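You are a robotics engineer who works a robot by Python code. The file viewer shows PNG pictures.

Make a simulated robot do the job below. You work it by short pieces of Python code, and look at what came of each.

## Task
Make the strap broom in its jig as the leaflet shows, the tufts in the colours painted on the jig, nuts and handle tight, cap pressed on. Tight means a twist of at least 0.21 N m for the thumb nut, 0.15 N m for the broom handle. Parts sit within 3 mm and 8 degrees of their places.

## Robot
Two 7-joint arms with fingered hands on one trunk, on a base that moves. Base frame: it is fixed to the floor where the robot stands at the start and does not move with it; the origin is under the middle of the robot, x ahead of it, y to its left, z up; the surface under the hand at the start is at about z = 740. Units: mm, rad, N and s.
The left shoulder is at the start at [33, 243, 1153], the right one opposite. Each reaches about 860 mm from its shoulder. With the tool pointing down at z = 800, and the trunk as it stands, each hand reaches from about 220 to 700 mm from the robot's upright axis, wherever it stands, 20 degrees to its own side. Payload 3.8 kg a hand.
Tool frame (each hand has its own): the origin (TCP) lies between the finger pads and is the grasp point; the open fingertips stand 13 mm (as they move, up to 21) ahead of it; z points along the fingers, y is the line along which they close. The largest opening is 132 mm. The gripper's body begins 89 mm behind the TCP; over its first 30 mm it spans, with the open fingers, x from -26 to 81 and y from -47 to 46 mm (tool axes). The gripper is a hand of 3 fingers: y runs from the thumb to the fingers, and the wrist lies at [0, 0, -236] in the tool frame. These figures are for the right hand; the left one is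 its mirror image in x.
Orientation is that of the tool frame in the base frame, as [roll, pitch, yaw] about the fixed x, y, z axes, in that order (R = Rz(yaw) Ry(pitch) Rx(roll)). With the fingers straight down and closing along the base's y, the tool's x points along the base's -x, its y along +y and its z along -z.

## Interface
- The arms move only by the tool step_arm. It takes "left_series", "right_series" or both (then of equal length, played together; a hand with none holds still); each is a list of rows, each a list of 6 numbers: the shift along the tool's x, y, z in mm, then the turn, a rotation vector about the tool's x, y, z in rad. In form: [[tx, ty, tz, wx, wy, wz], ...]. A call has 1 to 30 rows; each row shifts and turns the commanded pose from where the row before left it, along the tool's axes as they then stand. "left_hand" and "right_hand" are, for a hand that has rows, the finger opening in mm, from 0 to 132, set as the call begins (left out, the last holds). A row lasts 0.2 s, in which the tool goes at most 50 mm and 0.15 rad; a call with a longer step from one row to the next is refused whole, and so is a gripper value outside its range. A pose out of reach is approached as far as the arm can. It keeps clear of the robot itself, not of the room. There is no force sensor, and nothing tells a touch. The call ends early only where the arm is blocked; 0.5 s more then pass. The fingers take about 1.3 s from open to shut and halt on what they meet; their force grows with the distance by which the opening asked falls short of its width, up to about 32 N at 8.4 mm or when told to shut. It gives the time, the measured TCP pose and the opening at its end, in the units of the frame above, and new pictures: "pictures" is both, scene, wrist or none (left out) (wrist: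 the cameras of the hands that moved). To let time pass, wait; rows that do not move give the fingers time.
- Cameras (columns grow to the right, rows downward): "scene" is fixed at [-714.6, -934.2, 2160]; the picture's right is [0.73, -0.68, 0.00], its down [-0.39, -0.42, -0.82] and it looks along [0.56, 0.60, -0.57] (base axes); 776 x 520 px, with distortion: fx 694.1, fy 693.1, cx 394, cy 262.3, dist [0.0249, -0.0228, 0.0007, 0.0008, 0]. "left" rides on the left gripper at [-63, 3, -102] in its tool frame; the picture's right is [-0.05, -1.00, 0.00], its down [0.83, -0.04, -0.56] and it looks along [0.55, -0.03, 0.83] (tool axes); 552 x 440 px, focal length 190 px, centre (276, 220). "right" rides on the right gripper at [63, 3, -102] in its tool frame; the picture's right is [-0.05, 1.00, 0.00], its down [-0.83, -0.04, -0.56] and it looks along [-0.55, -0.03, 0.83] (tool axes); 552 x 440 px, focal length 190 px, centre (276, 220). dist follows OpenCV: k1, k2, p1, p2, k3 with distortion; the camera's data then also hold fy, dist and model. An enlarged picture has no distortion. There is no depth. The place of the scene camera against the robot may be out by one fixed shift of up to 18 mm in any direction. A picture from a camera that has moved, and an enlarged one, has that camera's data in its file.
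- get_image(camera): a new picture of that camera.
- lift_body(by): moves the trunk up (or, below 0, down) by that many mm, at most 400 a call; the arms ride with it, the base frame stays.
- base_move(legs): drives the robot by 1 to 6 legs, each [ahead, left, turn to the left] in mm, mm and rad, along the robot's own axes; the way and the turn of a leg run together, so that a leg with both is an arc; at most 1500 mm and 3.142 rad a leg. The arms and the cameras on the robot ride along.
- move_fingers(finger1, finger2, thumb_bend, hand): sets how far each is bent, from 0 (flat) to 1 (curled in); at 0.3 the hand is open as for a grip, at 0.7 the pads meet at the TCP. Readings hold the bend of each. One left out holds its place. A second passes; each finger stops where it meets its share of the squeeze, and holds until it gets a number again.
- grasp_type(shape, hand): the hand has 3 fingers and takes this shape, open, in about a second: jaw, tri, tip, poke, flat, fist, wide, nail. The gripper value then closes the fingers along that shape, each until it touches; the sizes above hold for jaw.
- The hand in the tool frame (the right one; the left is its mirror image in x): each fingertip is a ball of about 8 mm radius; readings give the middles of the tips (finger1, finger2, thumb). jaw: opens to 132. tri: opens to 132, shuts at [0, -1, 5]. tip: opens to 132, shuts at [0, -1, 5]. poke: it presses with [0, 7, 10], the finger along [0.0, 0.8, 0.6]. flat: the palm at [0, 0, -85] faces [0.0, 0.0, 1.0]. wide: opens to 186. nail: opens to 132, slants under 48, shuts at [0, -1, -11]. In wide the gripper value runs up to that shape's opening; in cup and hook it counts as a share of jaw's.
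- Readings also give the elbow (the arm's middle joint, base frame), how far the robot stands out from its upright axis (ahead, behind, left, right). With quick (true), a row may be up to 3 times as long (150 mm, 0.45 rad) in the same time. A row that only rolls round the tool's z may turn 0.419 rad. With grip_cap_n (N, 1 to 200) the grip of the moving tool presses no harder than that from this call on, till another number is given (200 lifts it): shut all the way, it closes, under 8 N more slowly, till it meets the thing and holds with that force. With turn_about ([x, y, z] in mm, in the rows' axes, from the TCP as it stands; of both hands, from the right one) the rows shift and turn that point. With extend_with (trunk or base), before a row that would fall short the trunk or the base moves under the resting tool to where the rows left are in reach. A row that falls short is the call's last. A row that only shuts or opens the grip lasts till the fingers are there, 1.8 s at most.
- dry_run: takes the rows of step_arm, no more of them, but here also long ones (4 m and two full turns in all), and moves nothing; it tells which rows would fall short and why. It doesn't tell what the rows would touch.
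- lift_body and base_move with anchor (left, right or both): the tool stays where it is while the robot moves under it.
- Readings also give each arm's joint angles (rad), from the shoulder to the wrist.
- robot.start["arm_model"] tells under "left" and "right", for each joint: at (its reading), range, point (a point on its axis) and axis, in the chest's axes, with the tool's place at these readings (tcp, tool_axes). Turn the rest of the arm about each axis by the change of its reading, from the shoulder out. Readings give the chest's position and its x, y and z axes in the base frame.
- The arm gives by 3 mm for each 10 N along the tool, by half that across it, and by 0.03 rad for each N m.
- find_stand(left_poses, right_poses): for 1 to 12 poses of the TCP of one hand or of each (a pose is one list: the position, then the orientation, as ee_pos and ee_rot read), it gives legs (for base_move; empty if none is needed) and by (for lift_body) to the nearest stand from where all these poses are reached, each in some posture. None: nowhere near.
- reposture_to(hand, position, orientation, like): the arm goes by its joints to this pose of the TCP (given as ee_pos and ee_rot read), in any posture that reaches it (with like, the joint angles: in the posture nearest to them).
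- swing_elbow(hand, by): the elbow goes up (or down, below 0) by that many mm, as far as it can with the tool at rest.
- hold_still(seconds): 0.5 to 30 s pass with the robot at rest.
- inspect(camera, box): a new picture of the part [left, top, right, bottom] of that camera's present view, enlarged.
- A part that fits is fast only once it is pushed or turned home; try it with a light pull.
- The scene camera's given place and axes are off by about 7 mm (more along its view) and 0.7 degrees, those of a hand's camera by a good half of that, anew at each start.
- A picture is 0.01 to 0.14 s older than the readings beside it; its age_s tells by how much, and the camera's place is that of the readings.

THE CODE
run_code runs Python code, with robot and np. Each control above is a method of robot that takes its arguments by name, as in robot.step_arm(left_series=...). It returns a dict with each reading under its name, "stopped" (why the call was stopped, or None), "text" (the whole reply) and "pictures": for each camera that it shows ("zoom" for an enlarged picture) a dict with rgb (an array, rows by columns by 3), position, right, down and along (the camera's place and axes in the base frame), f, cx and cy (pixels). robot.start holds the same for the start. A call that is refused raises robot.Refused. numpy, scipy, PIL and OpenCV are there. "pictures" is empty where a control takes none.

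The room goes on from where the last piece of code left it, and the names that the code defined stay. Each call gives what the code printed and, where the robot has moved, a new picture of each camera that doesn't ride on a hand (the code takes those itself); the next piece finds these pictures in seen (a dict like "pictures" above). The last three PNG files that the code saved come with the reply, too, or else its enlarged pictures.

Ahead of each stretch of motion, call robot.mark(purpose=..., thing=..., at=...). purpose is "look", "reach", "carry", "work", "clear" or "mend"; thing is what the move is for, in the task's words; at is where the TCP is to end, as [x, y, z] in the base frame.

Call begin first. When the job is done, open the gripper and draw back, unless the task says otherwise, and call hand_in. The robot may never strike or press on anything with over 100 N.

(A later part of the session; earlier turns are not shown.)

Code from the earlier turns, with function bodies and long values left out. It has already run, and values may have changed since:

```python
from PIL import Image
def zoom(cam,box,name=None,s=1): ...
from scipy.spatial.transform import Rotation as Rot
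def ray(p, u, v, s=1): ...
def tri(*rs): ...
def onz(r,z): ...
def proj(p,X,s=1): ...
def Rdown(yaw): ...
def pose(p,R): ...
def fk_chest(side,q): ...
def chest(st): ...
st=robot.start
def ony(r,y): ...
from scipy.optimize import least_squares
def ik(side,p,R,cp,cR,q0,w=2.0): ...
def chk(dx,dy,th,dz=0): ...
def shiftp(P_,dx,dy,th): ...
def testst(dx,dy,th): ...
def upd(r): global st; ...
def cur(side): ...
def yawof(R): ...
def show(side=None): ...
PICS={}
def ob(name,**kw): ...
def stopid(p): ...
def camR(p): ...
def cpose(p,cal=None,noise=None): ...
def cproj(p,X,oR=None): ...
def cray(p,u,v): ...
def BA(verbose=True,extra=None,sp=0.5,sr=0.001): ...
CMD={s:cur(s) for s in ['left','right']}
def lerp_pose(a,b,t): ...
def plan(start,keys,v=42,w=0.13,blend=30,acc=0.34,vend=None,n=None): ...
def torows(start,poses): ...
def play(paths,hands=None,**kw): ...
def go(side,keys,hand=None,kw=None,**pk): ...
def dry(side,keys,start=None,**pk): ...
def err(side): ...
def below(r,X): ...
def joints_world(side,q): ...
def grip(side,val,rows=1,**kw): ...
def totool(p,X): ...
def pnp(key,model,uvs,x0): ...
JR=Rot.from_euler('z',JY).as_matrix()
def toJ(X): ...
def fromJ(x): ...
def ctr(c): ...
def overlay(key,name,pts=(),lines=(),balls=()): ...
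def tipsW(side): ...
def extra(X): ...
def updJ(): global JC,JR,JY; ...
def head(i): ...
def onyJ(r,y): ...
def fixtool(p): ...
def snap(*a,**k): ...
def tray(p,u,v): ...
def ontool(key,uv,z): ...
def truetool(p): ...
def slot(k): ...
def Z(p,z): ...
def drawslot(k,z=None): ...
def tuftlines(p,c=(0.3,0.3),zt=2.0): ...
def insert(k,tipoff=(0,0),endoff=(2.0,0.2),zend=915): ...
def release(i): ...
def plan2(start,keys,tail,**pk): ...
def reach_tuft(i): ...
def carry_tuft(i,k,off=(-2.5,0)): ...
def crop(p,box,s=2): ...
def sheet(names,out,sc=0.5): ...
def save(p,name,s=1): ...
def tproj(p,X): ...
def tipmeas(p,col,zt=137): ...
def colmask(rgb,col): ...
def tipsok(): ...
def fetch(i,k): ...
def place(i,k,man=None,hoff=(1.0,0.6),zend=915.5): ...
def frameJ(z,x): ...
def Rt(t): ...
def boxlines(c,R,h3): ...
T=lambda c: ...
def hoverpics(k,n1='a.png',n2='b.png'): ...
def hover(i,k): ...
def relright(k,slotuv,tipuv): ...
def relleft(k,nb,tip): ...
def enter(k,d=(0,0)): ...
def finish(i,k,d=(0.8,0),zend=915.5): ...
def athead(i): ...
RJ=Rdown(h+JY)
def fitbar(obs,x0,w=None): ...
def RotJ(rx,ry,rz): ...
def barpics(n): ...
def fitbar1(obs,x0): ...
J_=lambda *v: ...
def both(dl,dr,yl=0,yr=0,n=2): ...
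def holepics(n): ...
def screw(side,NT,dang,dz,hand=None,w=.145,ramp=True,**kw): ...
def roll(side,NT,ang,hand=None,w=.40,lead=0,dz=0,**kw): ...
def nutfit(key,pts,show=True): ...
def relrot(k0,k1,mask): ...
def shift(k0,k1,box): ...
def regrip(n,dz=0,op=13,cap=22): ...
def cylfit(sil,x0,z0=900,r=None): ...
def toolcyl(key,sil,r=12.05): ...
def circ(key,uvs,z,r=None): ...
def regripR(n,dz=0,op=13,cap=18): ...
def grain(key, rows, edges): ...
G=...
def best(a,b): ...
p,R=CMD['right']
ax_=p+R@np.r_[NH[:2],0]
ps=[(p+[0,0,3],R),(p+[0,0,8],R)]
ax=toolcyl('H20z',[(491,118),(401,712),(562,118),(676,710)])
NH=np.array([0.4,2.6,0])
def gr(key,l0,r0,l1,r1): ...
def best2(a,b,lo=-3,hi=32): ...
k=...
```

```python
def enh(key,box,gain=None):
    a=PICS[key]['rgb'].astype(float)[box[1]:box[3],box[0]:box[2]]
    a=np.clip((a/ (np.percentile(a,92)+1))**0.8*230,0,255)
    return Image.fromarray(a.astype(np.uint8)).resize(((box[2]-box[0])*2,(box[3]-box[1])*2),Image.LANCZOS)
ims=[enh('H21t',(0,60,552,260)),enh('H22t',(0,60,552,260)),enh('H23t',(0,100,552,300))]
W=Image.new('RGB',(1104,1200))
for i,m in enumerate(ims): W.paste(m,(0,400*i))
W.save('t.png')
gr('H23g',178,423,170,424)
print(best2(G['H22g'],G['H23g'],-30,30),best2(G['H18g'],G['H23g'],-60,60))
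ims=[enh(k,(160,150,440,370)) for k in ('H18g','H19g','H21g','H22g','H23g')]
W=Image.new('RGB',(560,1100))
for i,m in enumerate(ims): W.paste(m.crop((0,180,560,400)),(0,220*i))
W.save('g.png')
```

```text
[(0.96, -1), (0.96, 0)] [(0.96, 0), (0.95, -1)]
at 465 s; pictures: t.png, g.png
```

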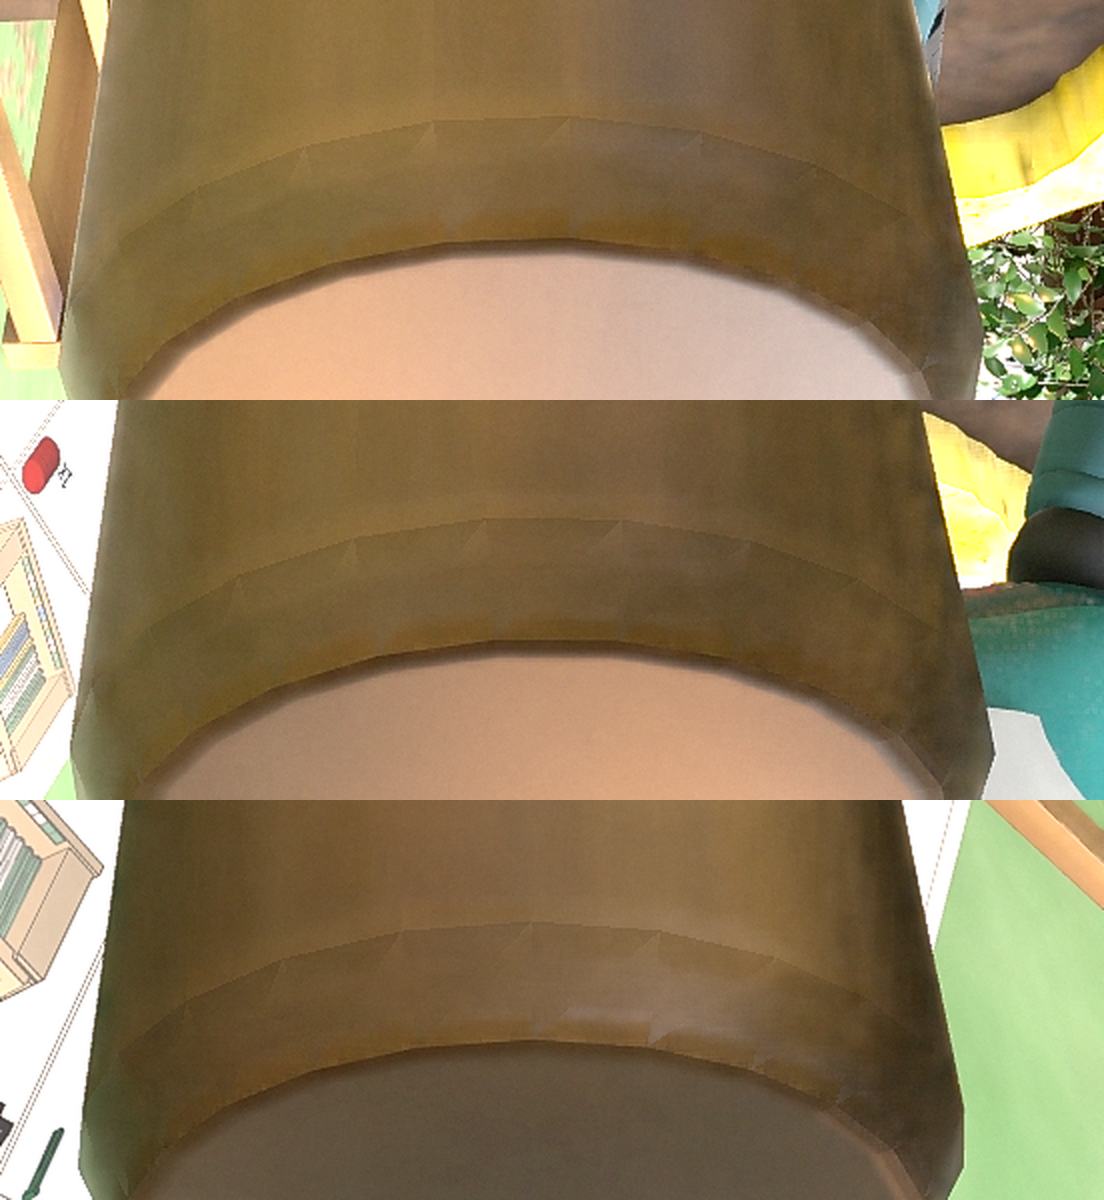

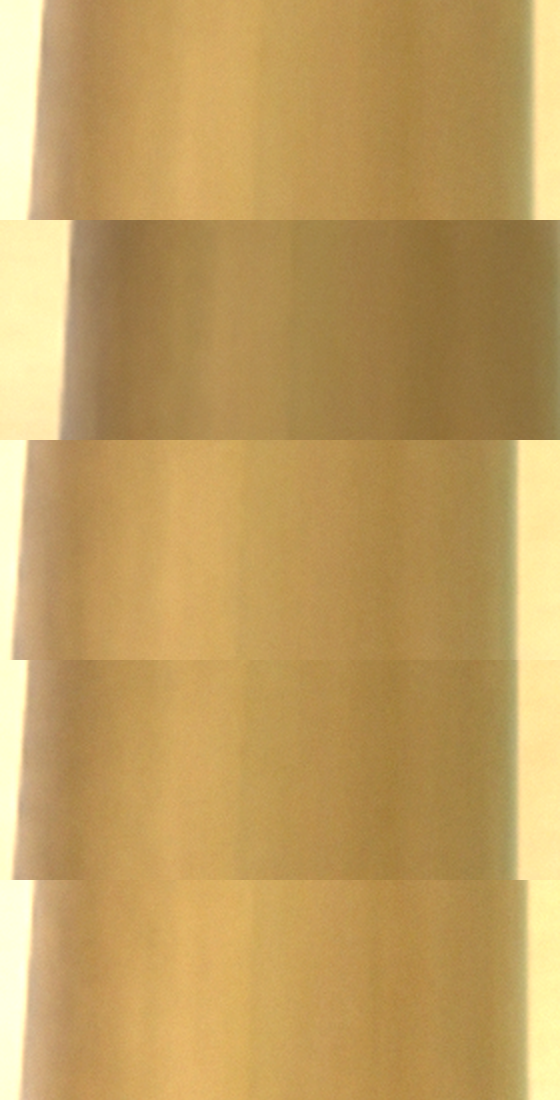

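```python
snap('right',None,None,s=2,key='H23')
robot.mark(purpose='clear',thing='broom handle',at=[388,0,1110])
p,R=CMD['right']
play({'right':[(p,R),(p+[0,0,1],R)]},{'right':60})
err('right');show('right')
snap('right',None,'r.png',s=2,key='H25')
m=np.zeros((440,552),np.uint8);m[0:170,400:552]=255;m[170:330,500:552]=255;m[0:90,340:552]=255
relrot('H23','H25',m)
# cap size from the two earlier views
top1=[(650,139),(760,178),(830,280),(849,380),(815,530),(700,690),(600,750),(490,772),(380,737),(318,640),(298,510),(330,370),(430,240),(540,165)]
bot1=[(420,188),(330,243),(245,350),(203,460),(200,560),(235,660),(300,720)]
top2=[(315,77),(420,98),(530,165),(620,280),(690,430),(714,560),(690,690),(610,765),(500,770),(380,715),(270,610),(185,460),(153,300),(175,175),(240,98)]
bot2=[(640,212),(740,290),(820,420),(862,550),(858,660),(815,745),(730,793)]
def f(x):
    o=[]
    for k,T,B in (('C1z',top1,bot1),('C2z',top2,bot2)):
        for uv in T: X=onz(cray(k,*uv),x[2]);o.append(np.hypot(X[0]-x[0],X[1]-x[1])-x[3])
        for uv in B: X=onz(cray(k,*uv),741);o.append(np.hypot(X[0]-x[0],X[1]-x[1])-x[4])
    return o
s=least_squares(f,[335,607,765,15,15]);print('cap',np.round(s.x,1),np.round(np.abs(s.fun).max(),2));CAPX=s.x
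```

```text
right meas [ 374.9  229.2 1108.2] err [ 1.2  0.1 -1.6] [0.0003, 0.0063, 0.0035] open 59.8 t 467.1
right [ 374.9  229.2 1108.2] yaw 1.0266 z-axis [-0.0063, 0.0003, -1.0] open 59.8 tips [[11.5, 37.9, 5.1], [-12.6, 37.9, 5.2], [0.5, -39.3, 4.4]] q [2.21, 0.7, -1.25, 1.92, 2.07, -1.57, -0.87] t 467.1
295 tool turned by [0.0003, -0.0033, 0.0056] rms 0.0026582283868075256
cap [332.1 609.6 759.3  15.3  15.7] 0.84
at 467 s; pictures: scene, r.png
```

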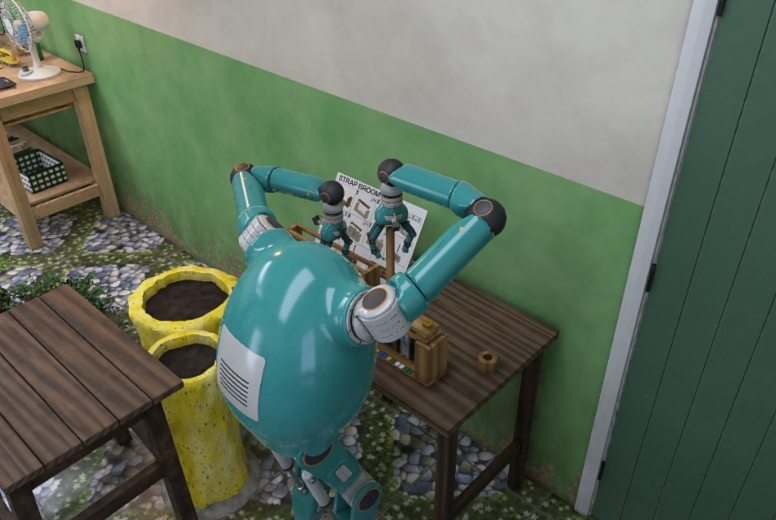

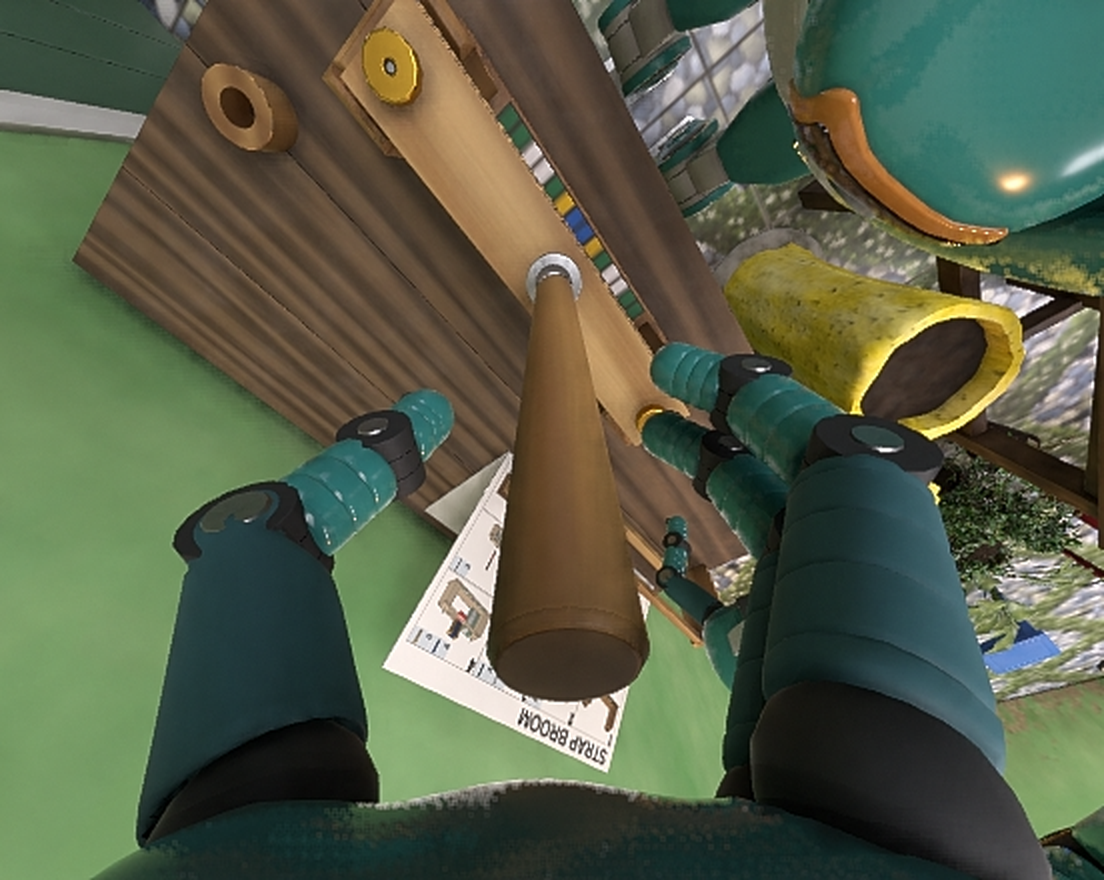

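```python
pR,RR=CMD['right'];pL,RL=CMD['left']
RP=Rot.from_rotvec(JR[:,0]*0.44).as_matrix()@RJ
kR=[(pR+RR[:,0]*40+[0,0,2],Rdown(1.25)),(fromJ(np.array([-10,-110,1118.])),Rot.from_rotvec(JR[:,0]*0.15).as_matrix()@Rdown(1.55)),(fromJ(np.array([0,-215,1125.])),RP)]
PR=plan(CMD['right'],kR,v=24,blend=25,n=14)
tC=np.r_[CAPX[:2],800.]-RJ@np.array([0,3.2,0])
kL=[(np.array([342,560,930.]),RJ),(Z(tC,850),RJ),(tC,RJ)]
PL=plan(CMD['left'],kL,v=28,blend=40,vend=5,n=14);print(len(PR),len(PL))
r=robot.dry_run(right_series=torows(CMD['right'],PR));print(r['text'])
r=robot.dry_run(left_series=torows(CMD['left'],PL));print(r['text'])
cp,cR=chest(st);q=st['left_joint angles']
for p in [(333,610,800),(333,610,757),(340,560,1000),(360,400,1200),(373,229,1215),(373,229,1175),(373,229,1085)]:
    q,a,b=ik('left',p,RJ,cp,cR,q); print(p,np.round(q,2),round(a,1),round(b,3))
```

```text
14 14
every row is in reach
right fingertips at the last pose, as now bent (base frame): [[351.0, 3.0, 1114.0], [349.0, 24.0, 1124.0], [427.0, 19.0, 1119.0]]
every row is in reach
left fingertips at the last pose, as now bent (base frame): [[301.0, 619.0, 795.0], [302.0, 595.0, 796.0], [370.0, 612.0, 796.0]]
(333, 610, 800) [ 0.6  1.8 -1.   2.3 -1.8  0.9  0.9] 0.0 0.0
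(333, 610, 757) [ 0.6  1.7 -1.1  2.2 -1.9  0.9  0.9] 0.0 0.0
(340, 560, 1000) [ 1.   2.1 -0.7  2.4 -1.2  1.3  0.8] 0.0 0.0
(360, 400, 1200) [ 2.   1.3 -0.8  2.1 -0.8  2.   1.5] 0.0 0.0
(373, 229, 1215) [ 2.2  0.8 -1.   1.8 -0.9  1.9  1.8] 0.0 0.0
(373, 229, 1175) [ 2.2  0.8 -1.   1.9 -1.   1.8  1.8] 0.0 0.0
(373, 229, 1085) [ 2.   0.8 -1.1  2.1 -1.2  1.6  1.9] 0.0 0.0
at 467 s; pictures: scene
```

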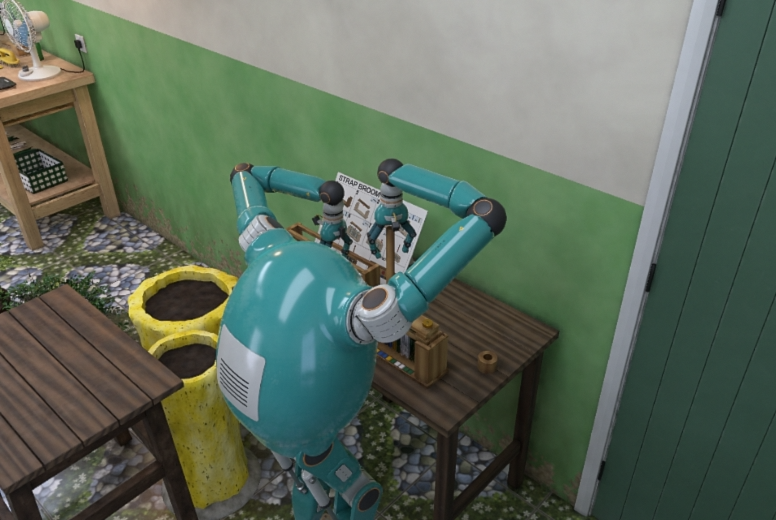

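```python
robot.mark(purpose='reach',thing='red cap',at=[335.3,609.9,756.5])
play({'left':PL,'right':PR},{'left':48})
show('left');show('right')
snap('left',[126,70,426,370],'a.png',s=3,key='cap1')
snap('right',[176,225,376,425],'b.png',s=4,key='ht1')
```

```text
left [334.4 609.8 800.7] yaw 1.6506 z-axis [0.0013, 0.0031, -1.0] open 48.1 tips [[-12.9, 31.0, 4.7], [12.3, 31.7, 5.2], [-0.4, -32.3, 3.8]] q [0.37, 1.82, -0.72, 2.29, -1.81, 0.96, 0.88] t 470.3
right [ 388.7   13.8 1124.2] yaw 1.6391 z-axis [-0.0323, 0.4284, -0.903] open 60.0 tips [[11.5, 37.9, 5.1], [-12.6, 37.9, 5.2], [0.5, -39.3, 4.4]] q [1.67, 1.67, -0.88, 2.21, 2.31, -1.41, -2.17] t 470.3
at 470 s; pictures: scene, a.png
```

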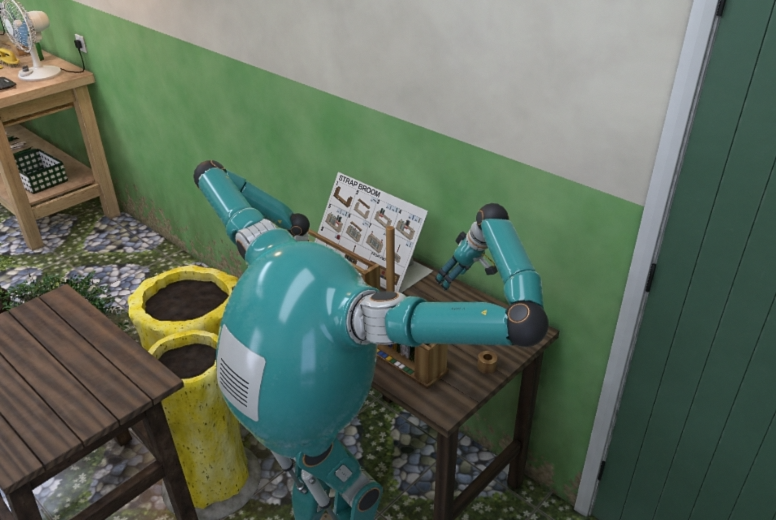

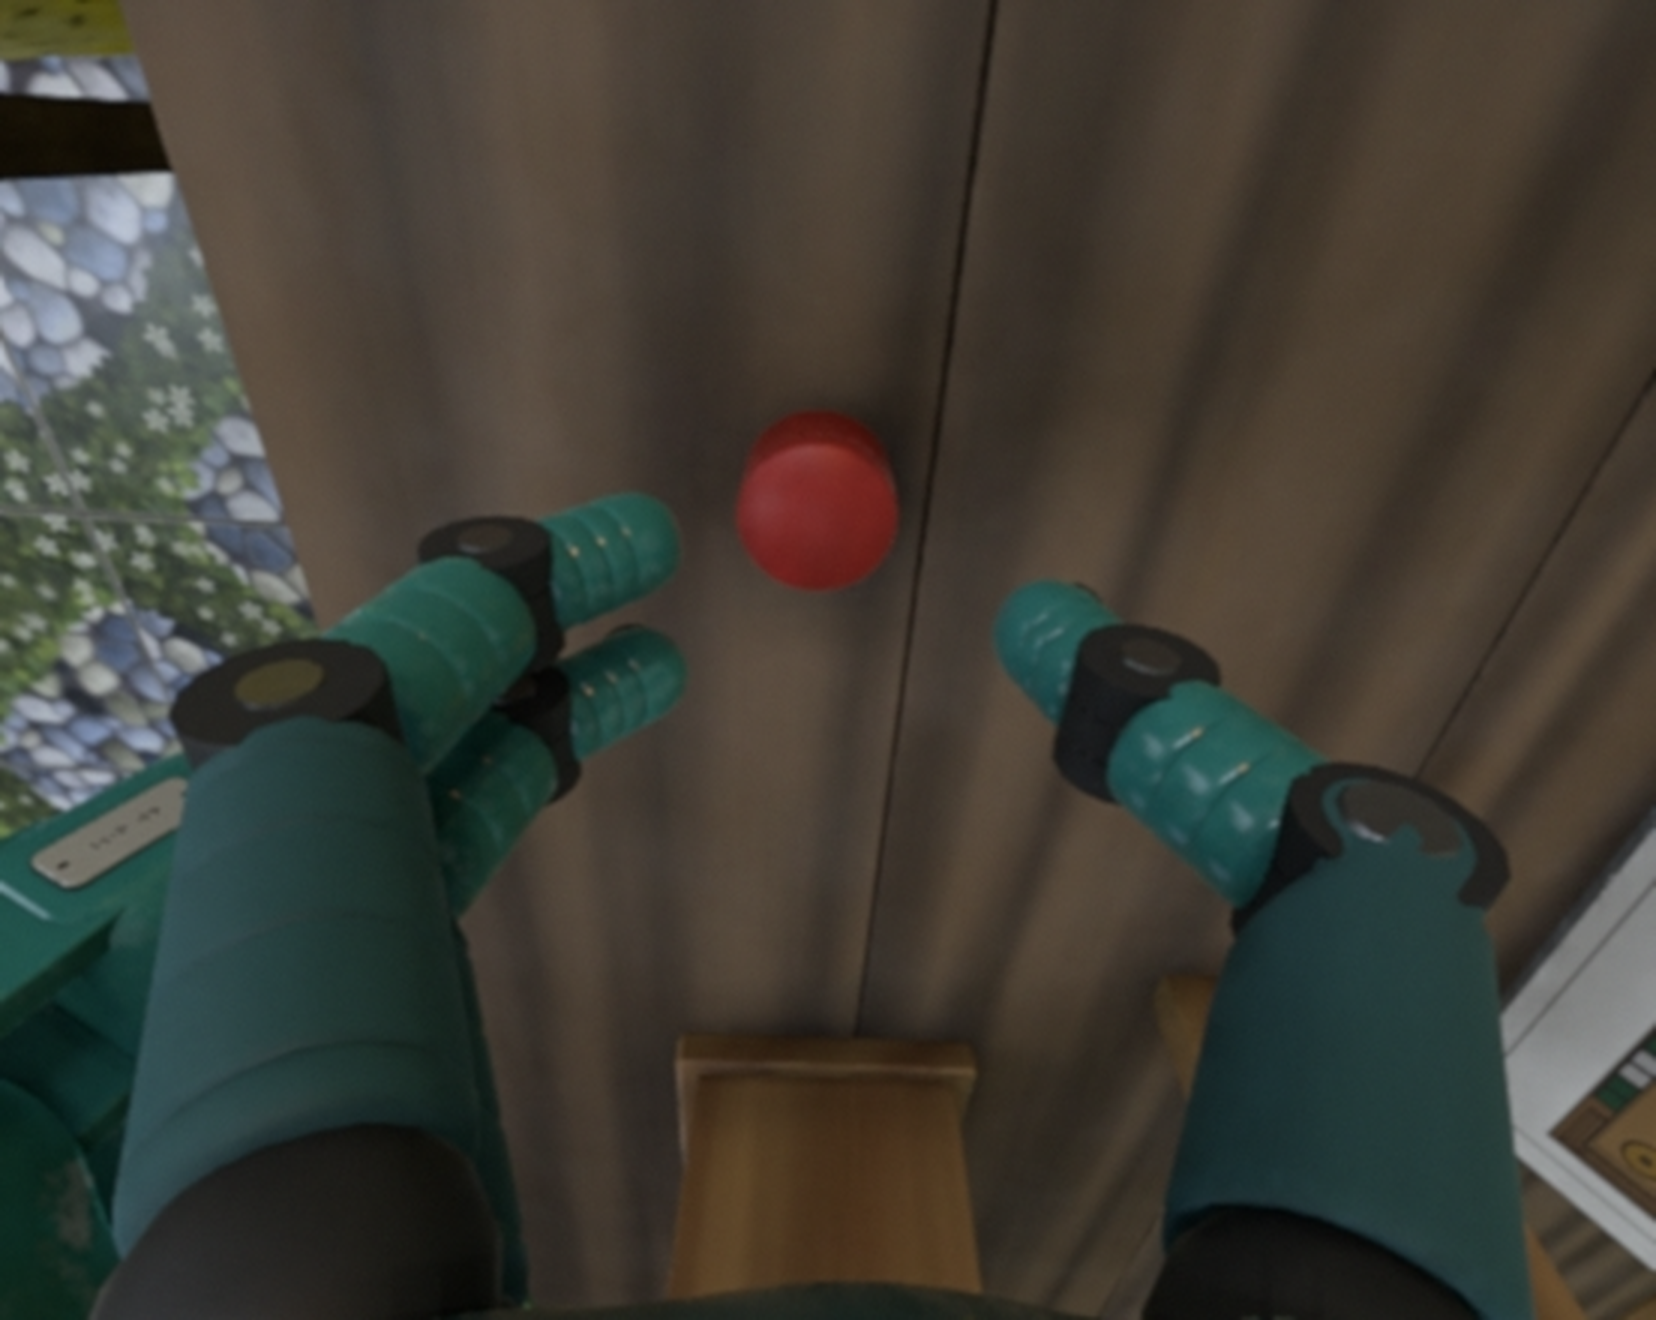

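```python
p=PICS['cap1'];print(p['rgb'].shape,p['f'],p['cx'],p['cy'],p['s'])
im=p['rgb'].astype(float)
import cv2
red=((im[...,0]>1.7*im[...,1])&(im[...,0]>60)).astype(np.uint8)
n,lab,stt,cen=cv2.connectedComponentsWithStats(red);k=1+np.argmax(stt[1:,4]);print(stt[k])
top=[(738,510),(745,545),(770,576),(817,591),(866,575),(892,542),(899,508),(885,472),(855,450),(817,443),(780,450),(750,474)]
for z in (757,759.3,761): print(circ('cap1',top,z))
bot=[(817,411),(790,416),(845,416),(765,433),(872,435)]
print(circ('cap1',bot,741,r=15.5))
snap('right',[176,225,376,425],'b.png',s=2,key='ht1')
snap('right',None,'c.png',s=2,key='ht1f')
```

```text
(440, 552, 3) 278.3 276.0 220.0 3
[ 245  136   55   61 2600]
(array([332.1, 608.7, 757. ]), np.float64(15.679599714965843), array([-0. , -0.1,  0.1,  0.1, -0.2, -0.3,  0.2,  0.3, -0. , -0.3, -0. ,  0.2]))
(array([332. , 609.7, 759.3]), np.float64(15.441499412679763), array([-0. , -0.1,  0.1,  0.1, -0.2, -0.3,  0.2,  0.3, -0. , -0.3, -0. ,  0.2]))
(array([331.9, 610.4, 761. ]), np.float64(15.265512232726515), array([-0. , -0.1,  0.1,  0.1, -0.2, -0.3,  0.2,  0.3, -0. , -0.3, -0. ,  0.2]))
(array([328.7, 636.6, 741. ]), np.float64(0.0), array([-3.8, -1.5, -1.9,  4.1,  4.1]))
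at 470 s; pictures: b.png, c.png
```

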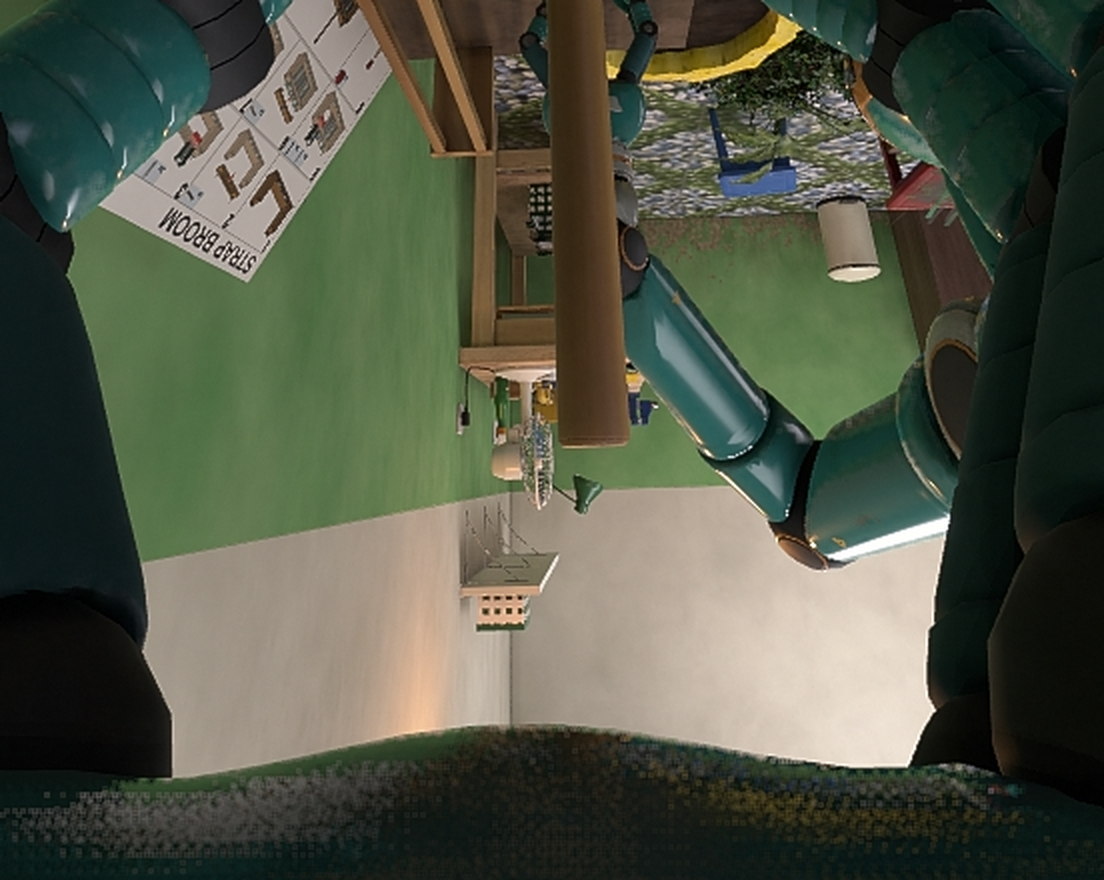

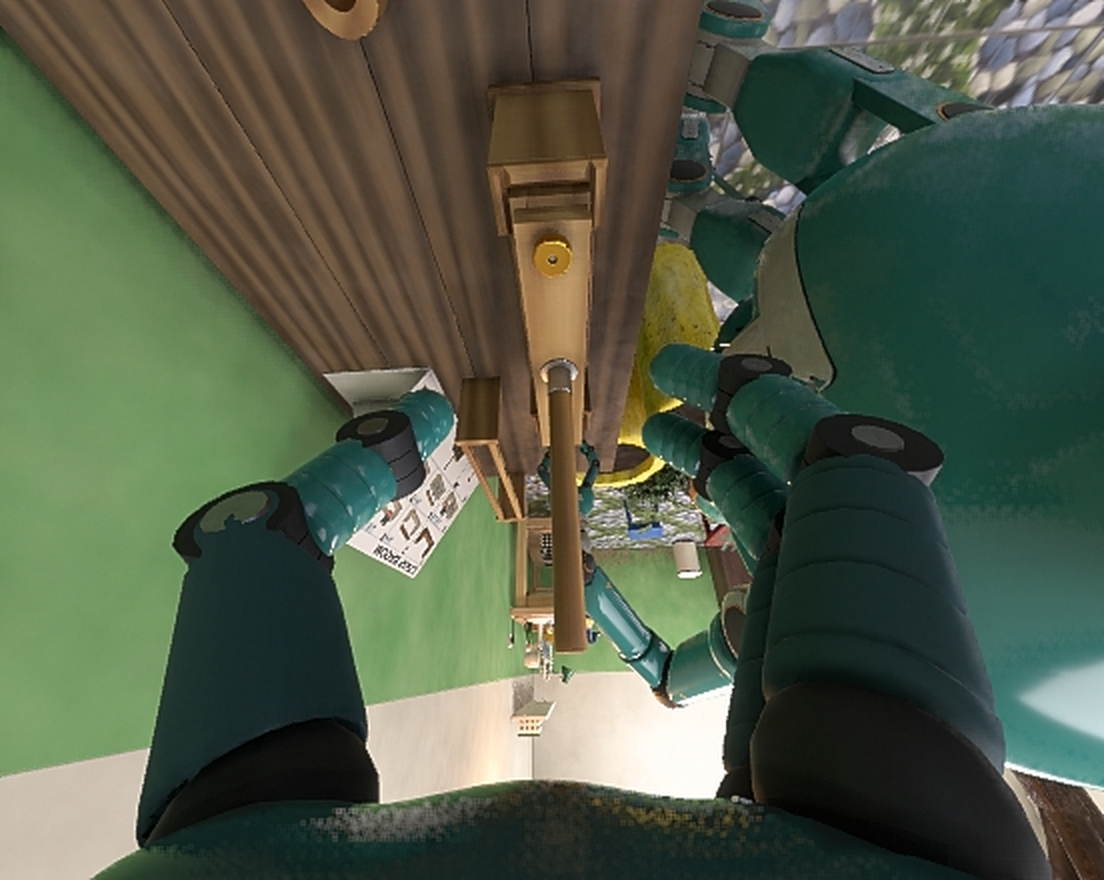

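```python
tG=np.array([335.6,610.0,756.3])
go('left',[(tG,RJ)],v=22,vend=4)
show('left')
snap('left',[176,140,376,300],'a.png',s=2,key='cap2')
```

```text
left [334.9 609.2 756.3] yaw 1.6486 z-axis [0.0014, 0.0031, -1.0] open 48.1 tips [[-12.9, 31.0, 4.7], [12.3, 31.7, 5.2], [-0.4, -32.3, 3.8]] q [0.34, 1.68, -0.76, 2.22, -1.94, 0.98, 0.9] t 471.6
at 472 s; pictures: scene, a.png
```

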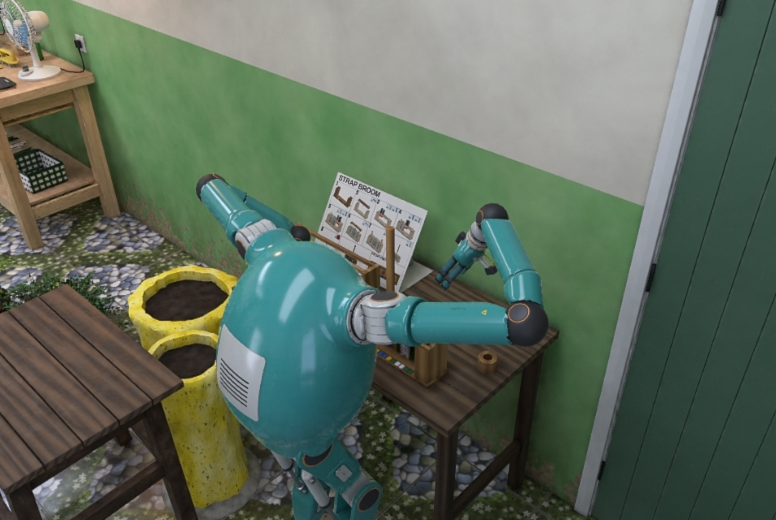

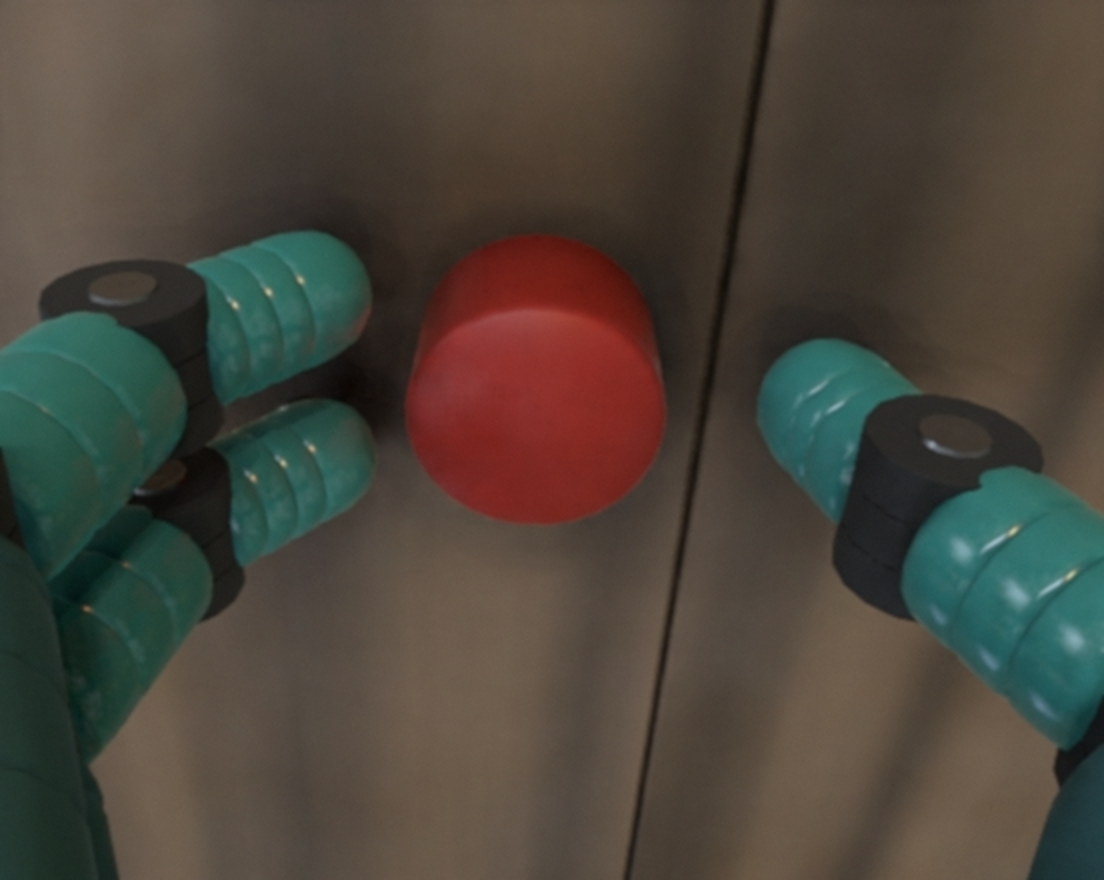

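```python
grip('left',22.0,grip_cap_n=18)
show('left')
snap('left',[176,140,376,300],'a.png',s=2,key='cap3')
tH=np.array([376.2,229.0,1225.])
KEYS=[(tG+[0,0,70],RJ),(np.array([345,560,1000.]),RJ),(np.array([362,400,1225.]),RJ),(np.array([375,270,1240.]),RJ),(tH,RJ)]
r=dry('left',KEYS,blend=60)
```

```text
left [334.9 609.2 756.3] yaw 1.6486 z-axis [0.0014, 0.0031, -1.0] open 25.6 tips [[-12.0, 19.5, 4.7], [11.5, 19.0, 5.2], [0.1, -19.6, 2.4]] q [0.34, 1.68, -0.76, 2.22, -1.94, 0.98, 0.9] t 472.9
19 rows: every row is in reach
left fingertips at the last pose, as now bent (base frame): [[358.0, 239.0, 1220.0], [360.0, 215.0, 1220.0], [398.0, 230.0, 1222.0]]
at 473 s; pictures: scene, a.png
```

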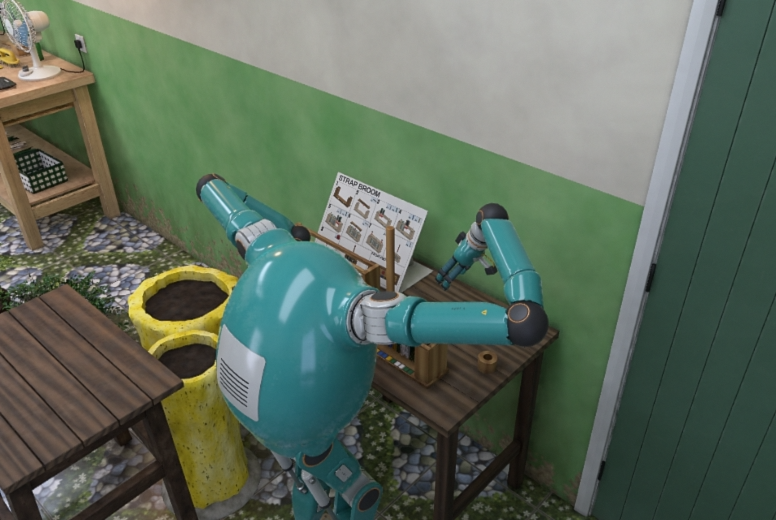

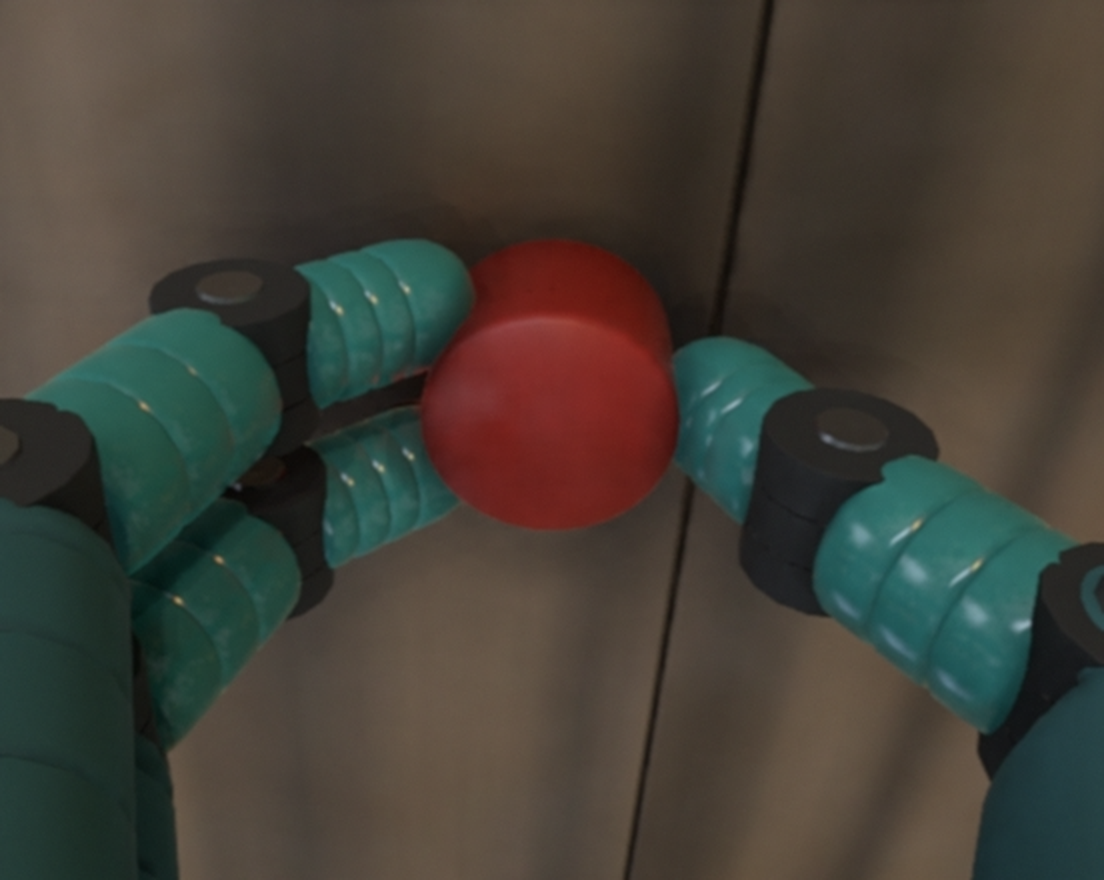

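```python
def toolcirc(key,uvs,z,r=None):
    X=np.array([ontool(key,uv,z) for uv in uvs])
    s=least_squares(lambda c:np.r_[np.hypot(X[:,0]-c[0],X[:,1]-c[1])-(c[2] if r is None else r),1e-4*c[2]],[0,2,15])
    return np.round(s.x,2),np.round(s.fun[:-1],1)
def redmask(key,thr=1.7):
    im=PICS[key]['rgb'].astype(np.float32);s=PICS[key]['s']
    im=cv2.resize(im,None,fx=s,fy=s,interpolation=cv2.INTER_CUBIC)
    m=((im[...,0]>thr*im[...,1])&(im[...,0]>45)).astype(np.uint8)
    n,lab,stt,cen=cv2.connectedComponentsWithStats(m);k=1+np.argmax(stt[1:,4]);return (lab==k),stt[k]
for k in('cap2','cap3'): print(k,redmask(k)[1])
t3=[(421,412),(428,452),(462,498),(505,522),(550,529),(600,520),(645,492),(672,450),(679,415),(665,370),(620,332),(550,316),(480,332),(436,370)]
for z in(-2,-3,-4,-5): print(z,toolcirc('cap3',t3,z))
b3=[(555,239),(520,244),(490,257),(590,244),(625,262),(652,288)]
for z in(13,15.3,17): print(z,toolcirc('cap3',b3,z,r=15.3))
# handle top from right camera
for uv in [(560,443),(630,443),(595,447)]:
    o,d=cray('ht1',*uv); t=(229-o[1])/d[1]; print(uv,np.round(o+t*d,1),np.round(o,1))
```

```text
cap2 [  404   233   263   292 60862]
cap3 [  416   238   263   292 59157]
-2 (array([ 0.3,  2.5, 15.2]), array([ 0.2, -0. , -0.1,  0. ,  0. , -0. , -0.1, -0.1,  0.2,  0.3, -0.1, -0.3, -0.1,  0.1]))
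-3 (array([-0.4,  2.5, 15.1]), array([ 0.2, -0. , -0.1,  0. ,  0. , -0. , -0.1, -0.1,  0.2,  0.3, -0.1, -0.3, -0.1,  0.1]))
-4 (array([-1. ,  2.6, 14.9]), array([ 0.2, -0. , -0.1,  0. ,  0. , -0. , -0.1, -0.1,  0.2,  0.3, -0.1, -0.3, -0.1,  0.1]))
-5 (array([-1.7,  2.6, 14.8]), array([ 0.2, -0. , -0.1,  0. ,  0. , -0. , -0.1, -0.1,  0.2,  0.3, -0.1, -0.3, -0.1,  0.1]))
13 (array([-2.2,  2.3,  0. ]), array([ 0.1, -0. , -0.1,  0.1, -0.1, -0.1]))
15.3 (array([-1.3,  2.1,  0. ]), array([ 0.1, -0. , -0.1,  0.1, -0.1, -0. ]))
17 (array([-0.6,  2.1,  0. ]), array([ 0. , -0. , -0. ,  0.1, -0.1,  0. ]))
(560, 443) [ 383.6  229.  1179.6] [ 391.9  -81.3 1188.5]
(630, 443) [ 360.8  229.  1180.1] [ 391.9  -81.3 1188.5]
(595, 447) [ 372.2  229.  1181. ] [ 391.9  -81.3 1188.5]
at 473 s; pictures: none, as the robot has not moved
```

```python
tH=np.array([374.8,229.0,1215.])
KEYS=[(tG+[0,0,70],RJ),(np.array([345,560,1000.]),RJ),(np.array([362,400,1215.]),RJ),(np.array([374,262,1238.]),RJ),(tH,RJ)]
robot.mark(purpose='carry',thing='red cap',at=[374.8,229.0,1180])
go('left',KEYS,blend=[60,80,80,20,20,20],vend=6)
show('left');show('right')
snap('left',[176,120,376,280],'a.png',s=2,key='cap4')
snap('right',[235,290,335,370],'b.png',s=2,key='ht2')
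```

```text
left [ 376.5  228.3 1216.1] yaw 1.6506 z-axis [0.0012, 0.0051, -1.0] open 24.4 tips [[-12.0, 19.5, 4.7], [11.5, 19.0, 5.2], [0.0, -21.1, 3.6]] q [2.46, 0.89, -1.3, 1.81, -0.83, 1.7, 1.61] t 478.8
right [ 388.9   14.  1124.7] yaw 1.6391 z-axis [-0.0323, 0.4293, -0.9026] open 60.0 tips [[11.5, 37.9, 5.1], [-12.6, 37.9, 5.2], [0.5, -39.3, 4.4]] q [1.65, 1.66, -0.86, 2.21, 2.31, -1.42, -2.16] t 478.8
at 479 s; pictures: scene, a.png, b.png
```

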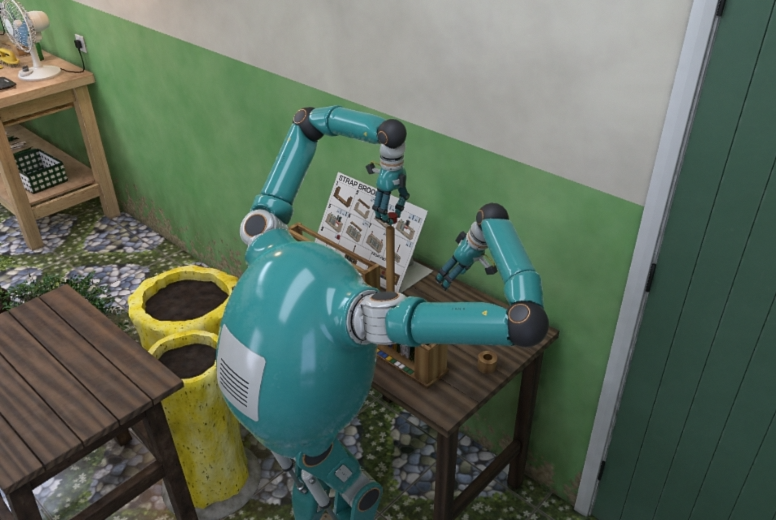

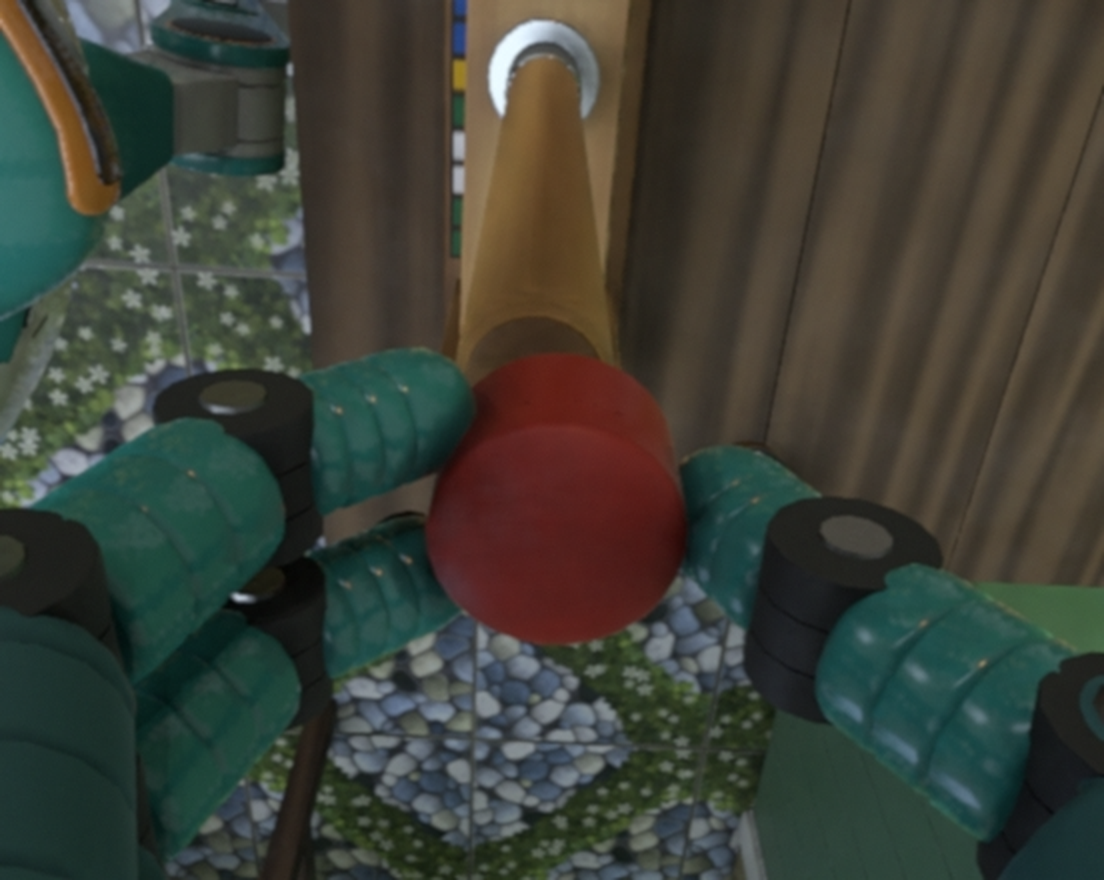

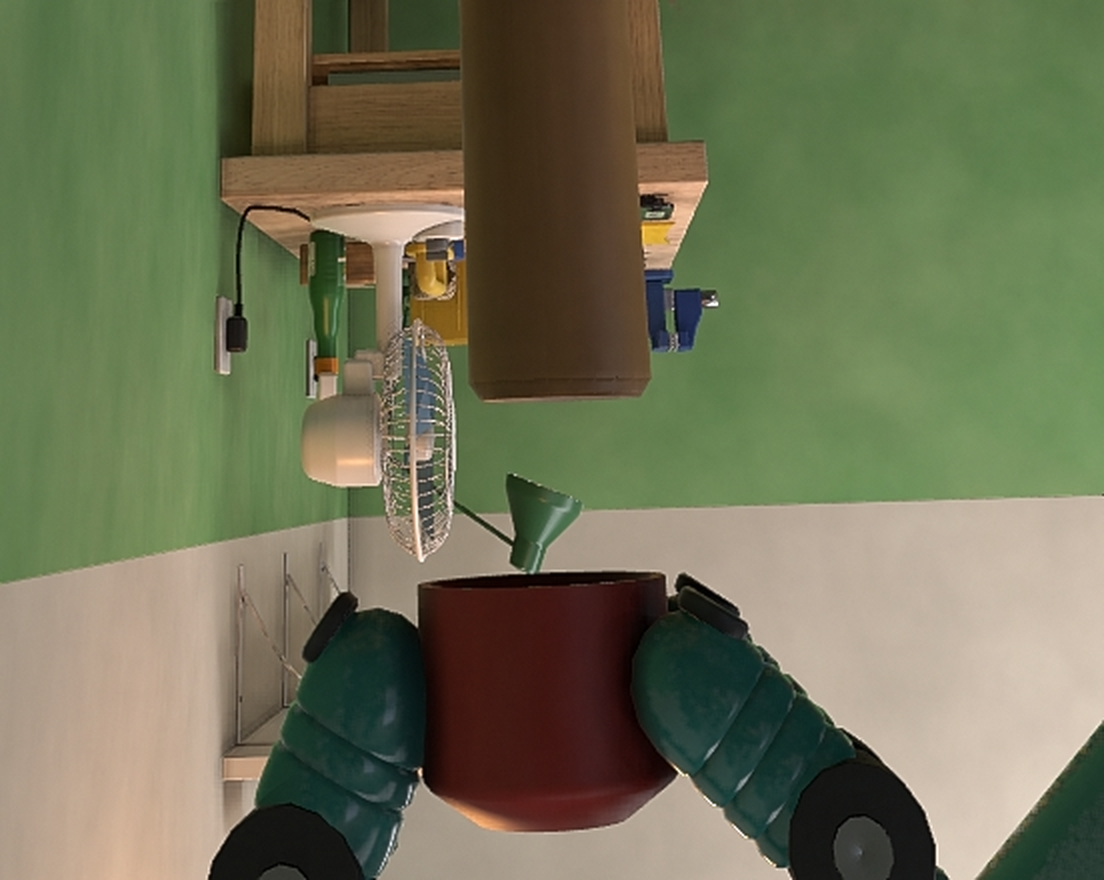

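```python
def ony(key,uv,y=229):
    o,d=cray(key,*uv); return np.round(o+(y-o[1])/d[1]*d,1)
for nm,uv in dict(hL=(471,383),hR=(651,377),htL=(484,402),htR=(642,395),h2L=(461,50),h2R=(627,50),cbL=(418,586),cbR=(665,575),ctL=(424,783),ctR=(676,773),topL=(482,829),topR=(624,819)).items(): print(nm,ony('ht2',uv))
snap('left',[240,160,305,212],'a.png',s=2,key='cap5')
snap('scene',[360,190,420,250],'b.png',s=1,key='sc5')
```

```text
hL [ 382.9  229.  1178.4]
hR [ 359.4  229.  1178.3]
htL [ 381.3  229.  1180.6]
htR [ 360.7  229.  1180.3]
h2L [ 383.1  229.  1137.5]
h2R [ 359.8  229.  1138. ]
cbL [ 390.1  229.  1200.4]
cbR [ 359.2  229.  1200.1]
ctL [ 389.7  229.  1220.3]
ctR [ 359.4  229.  1220.1]
topL [ 382.9  229.  1224.9]
topR [ 366.   229.  1224.4]
at 479 s; pictures: a.png, b.png
```

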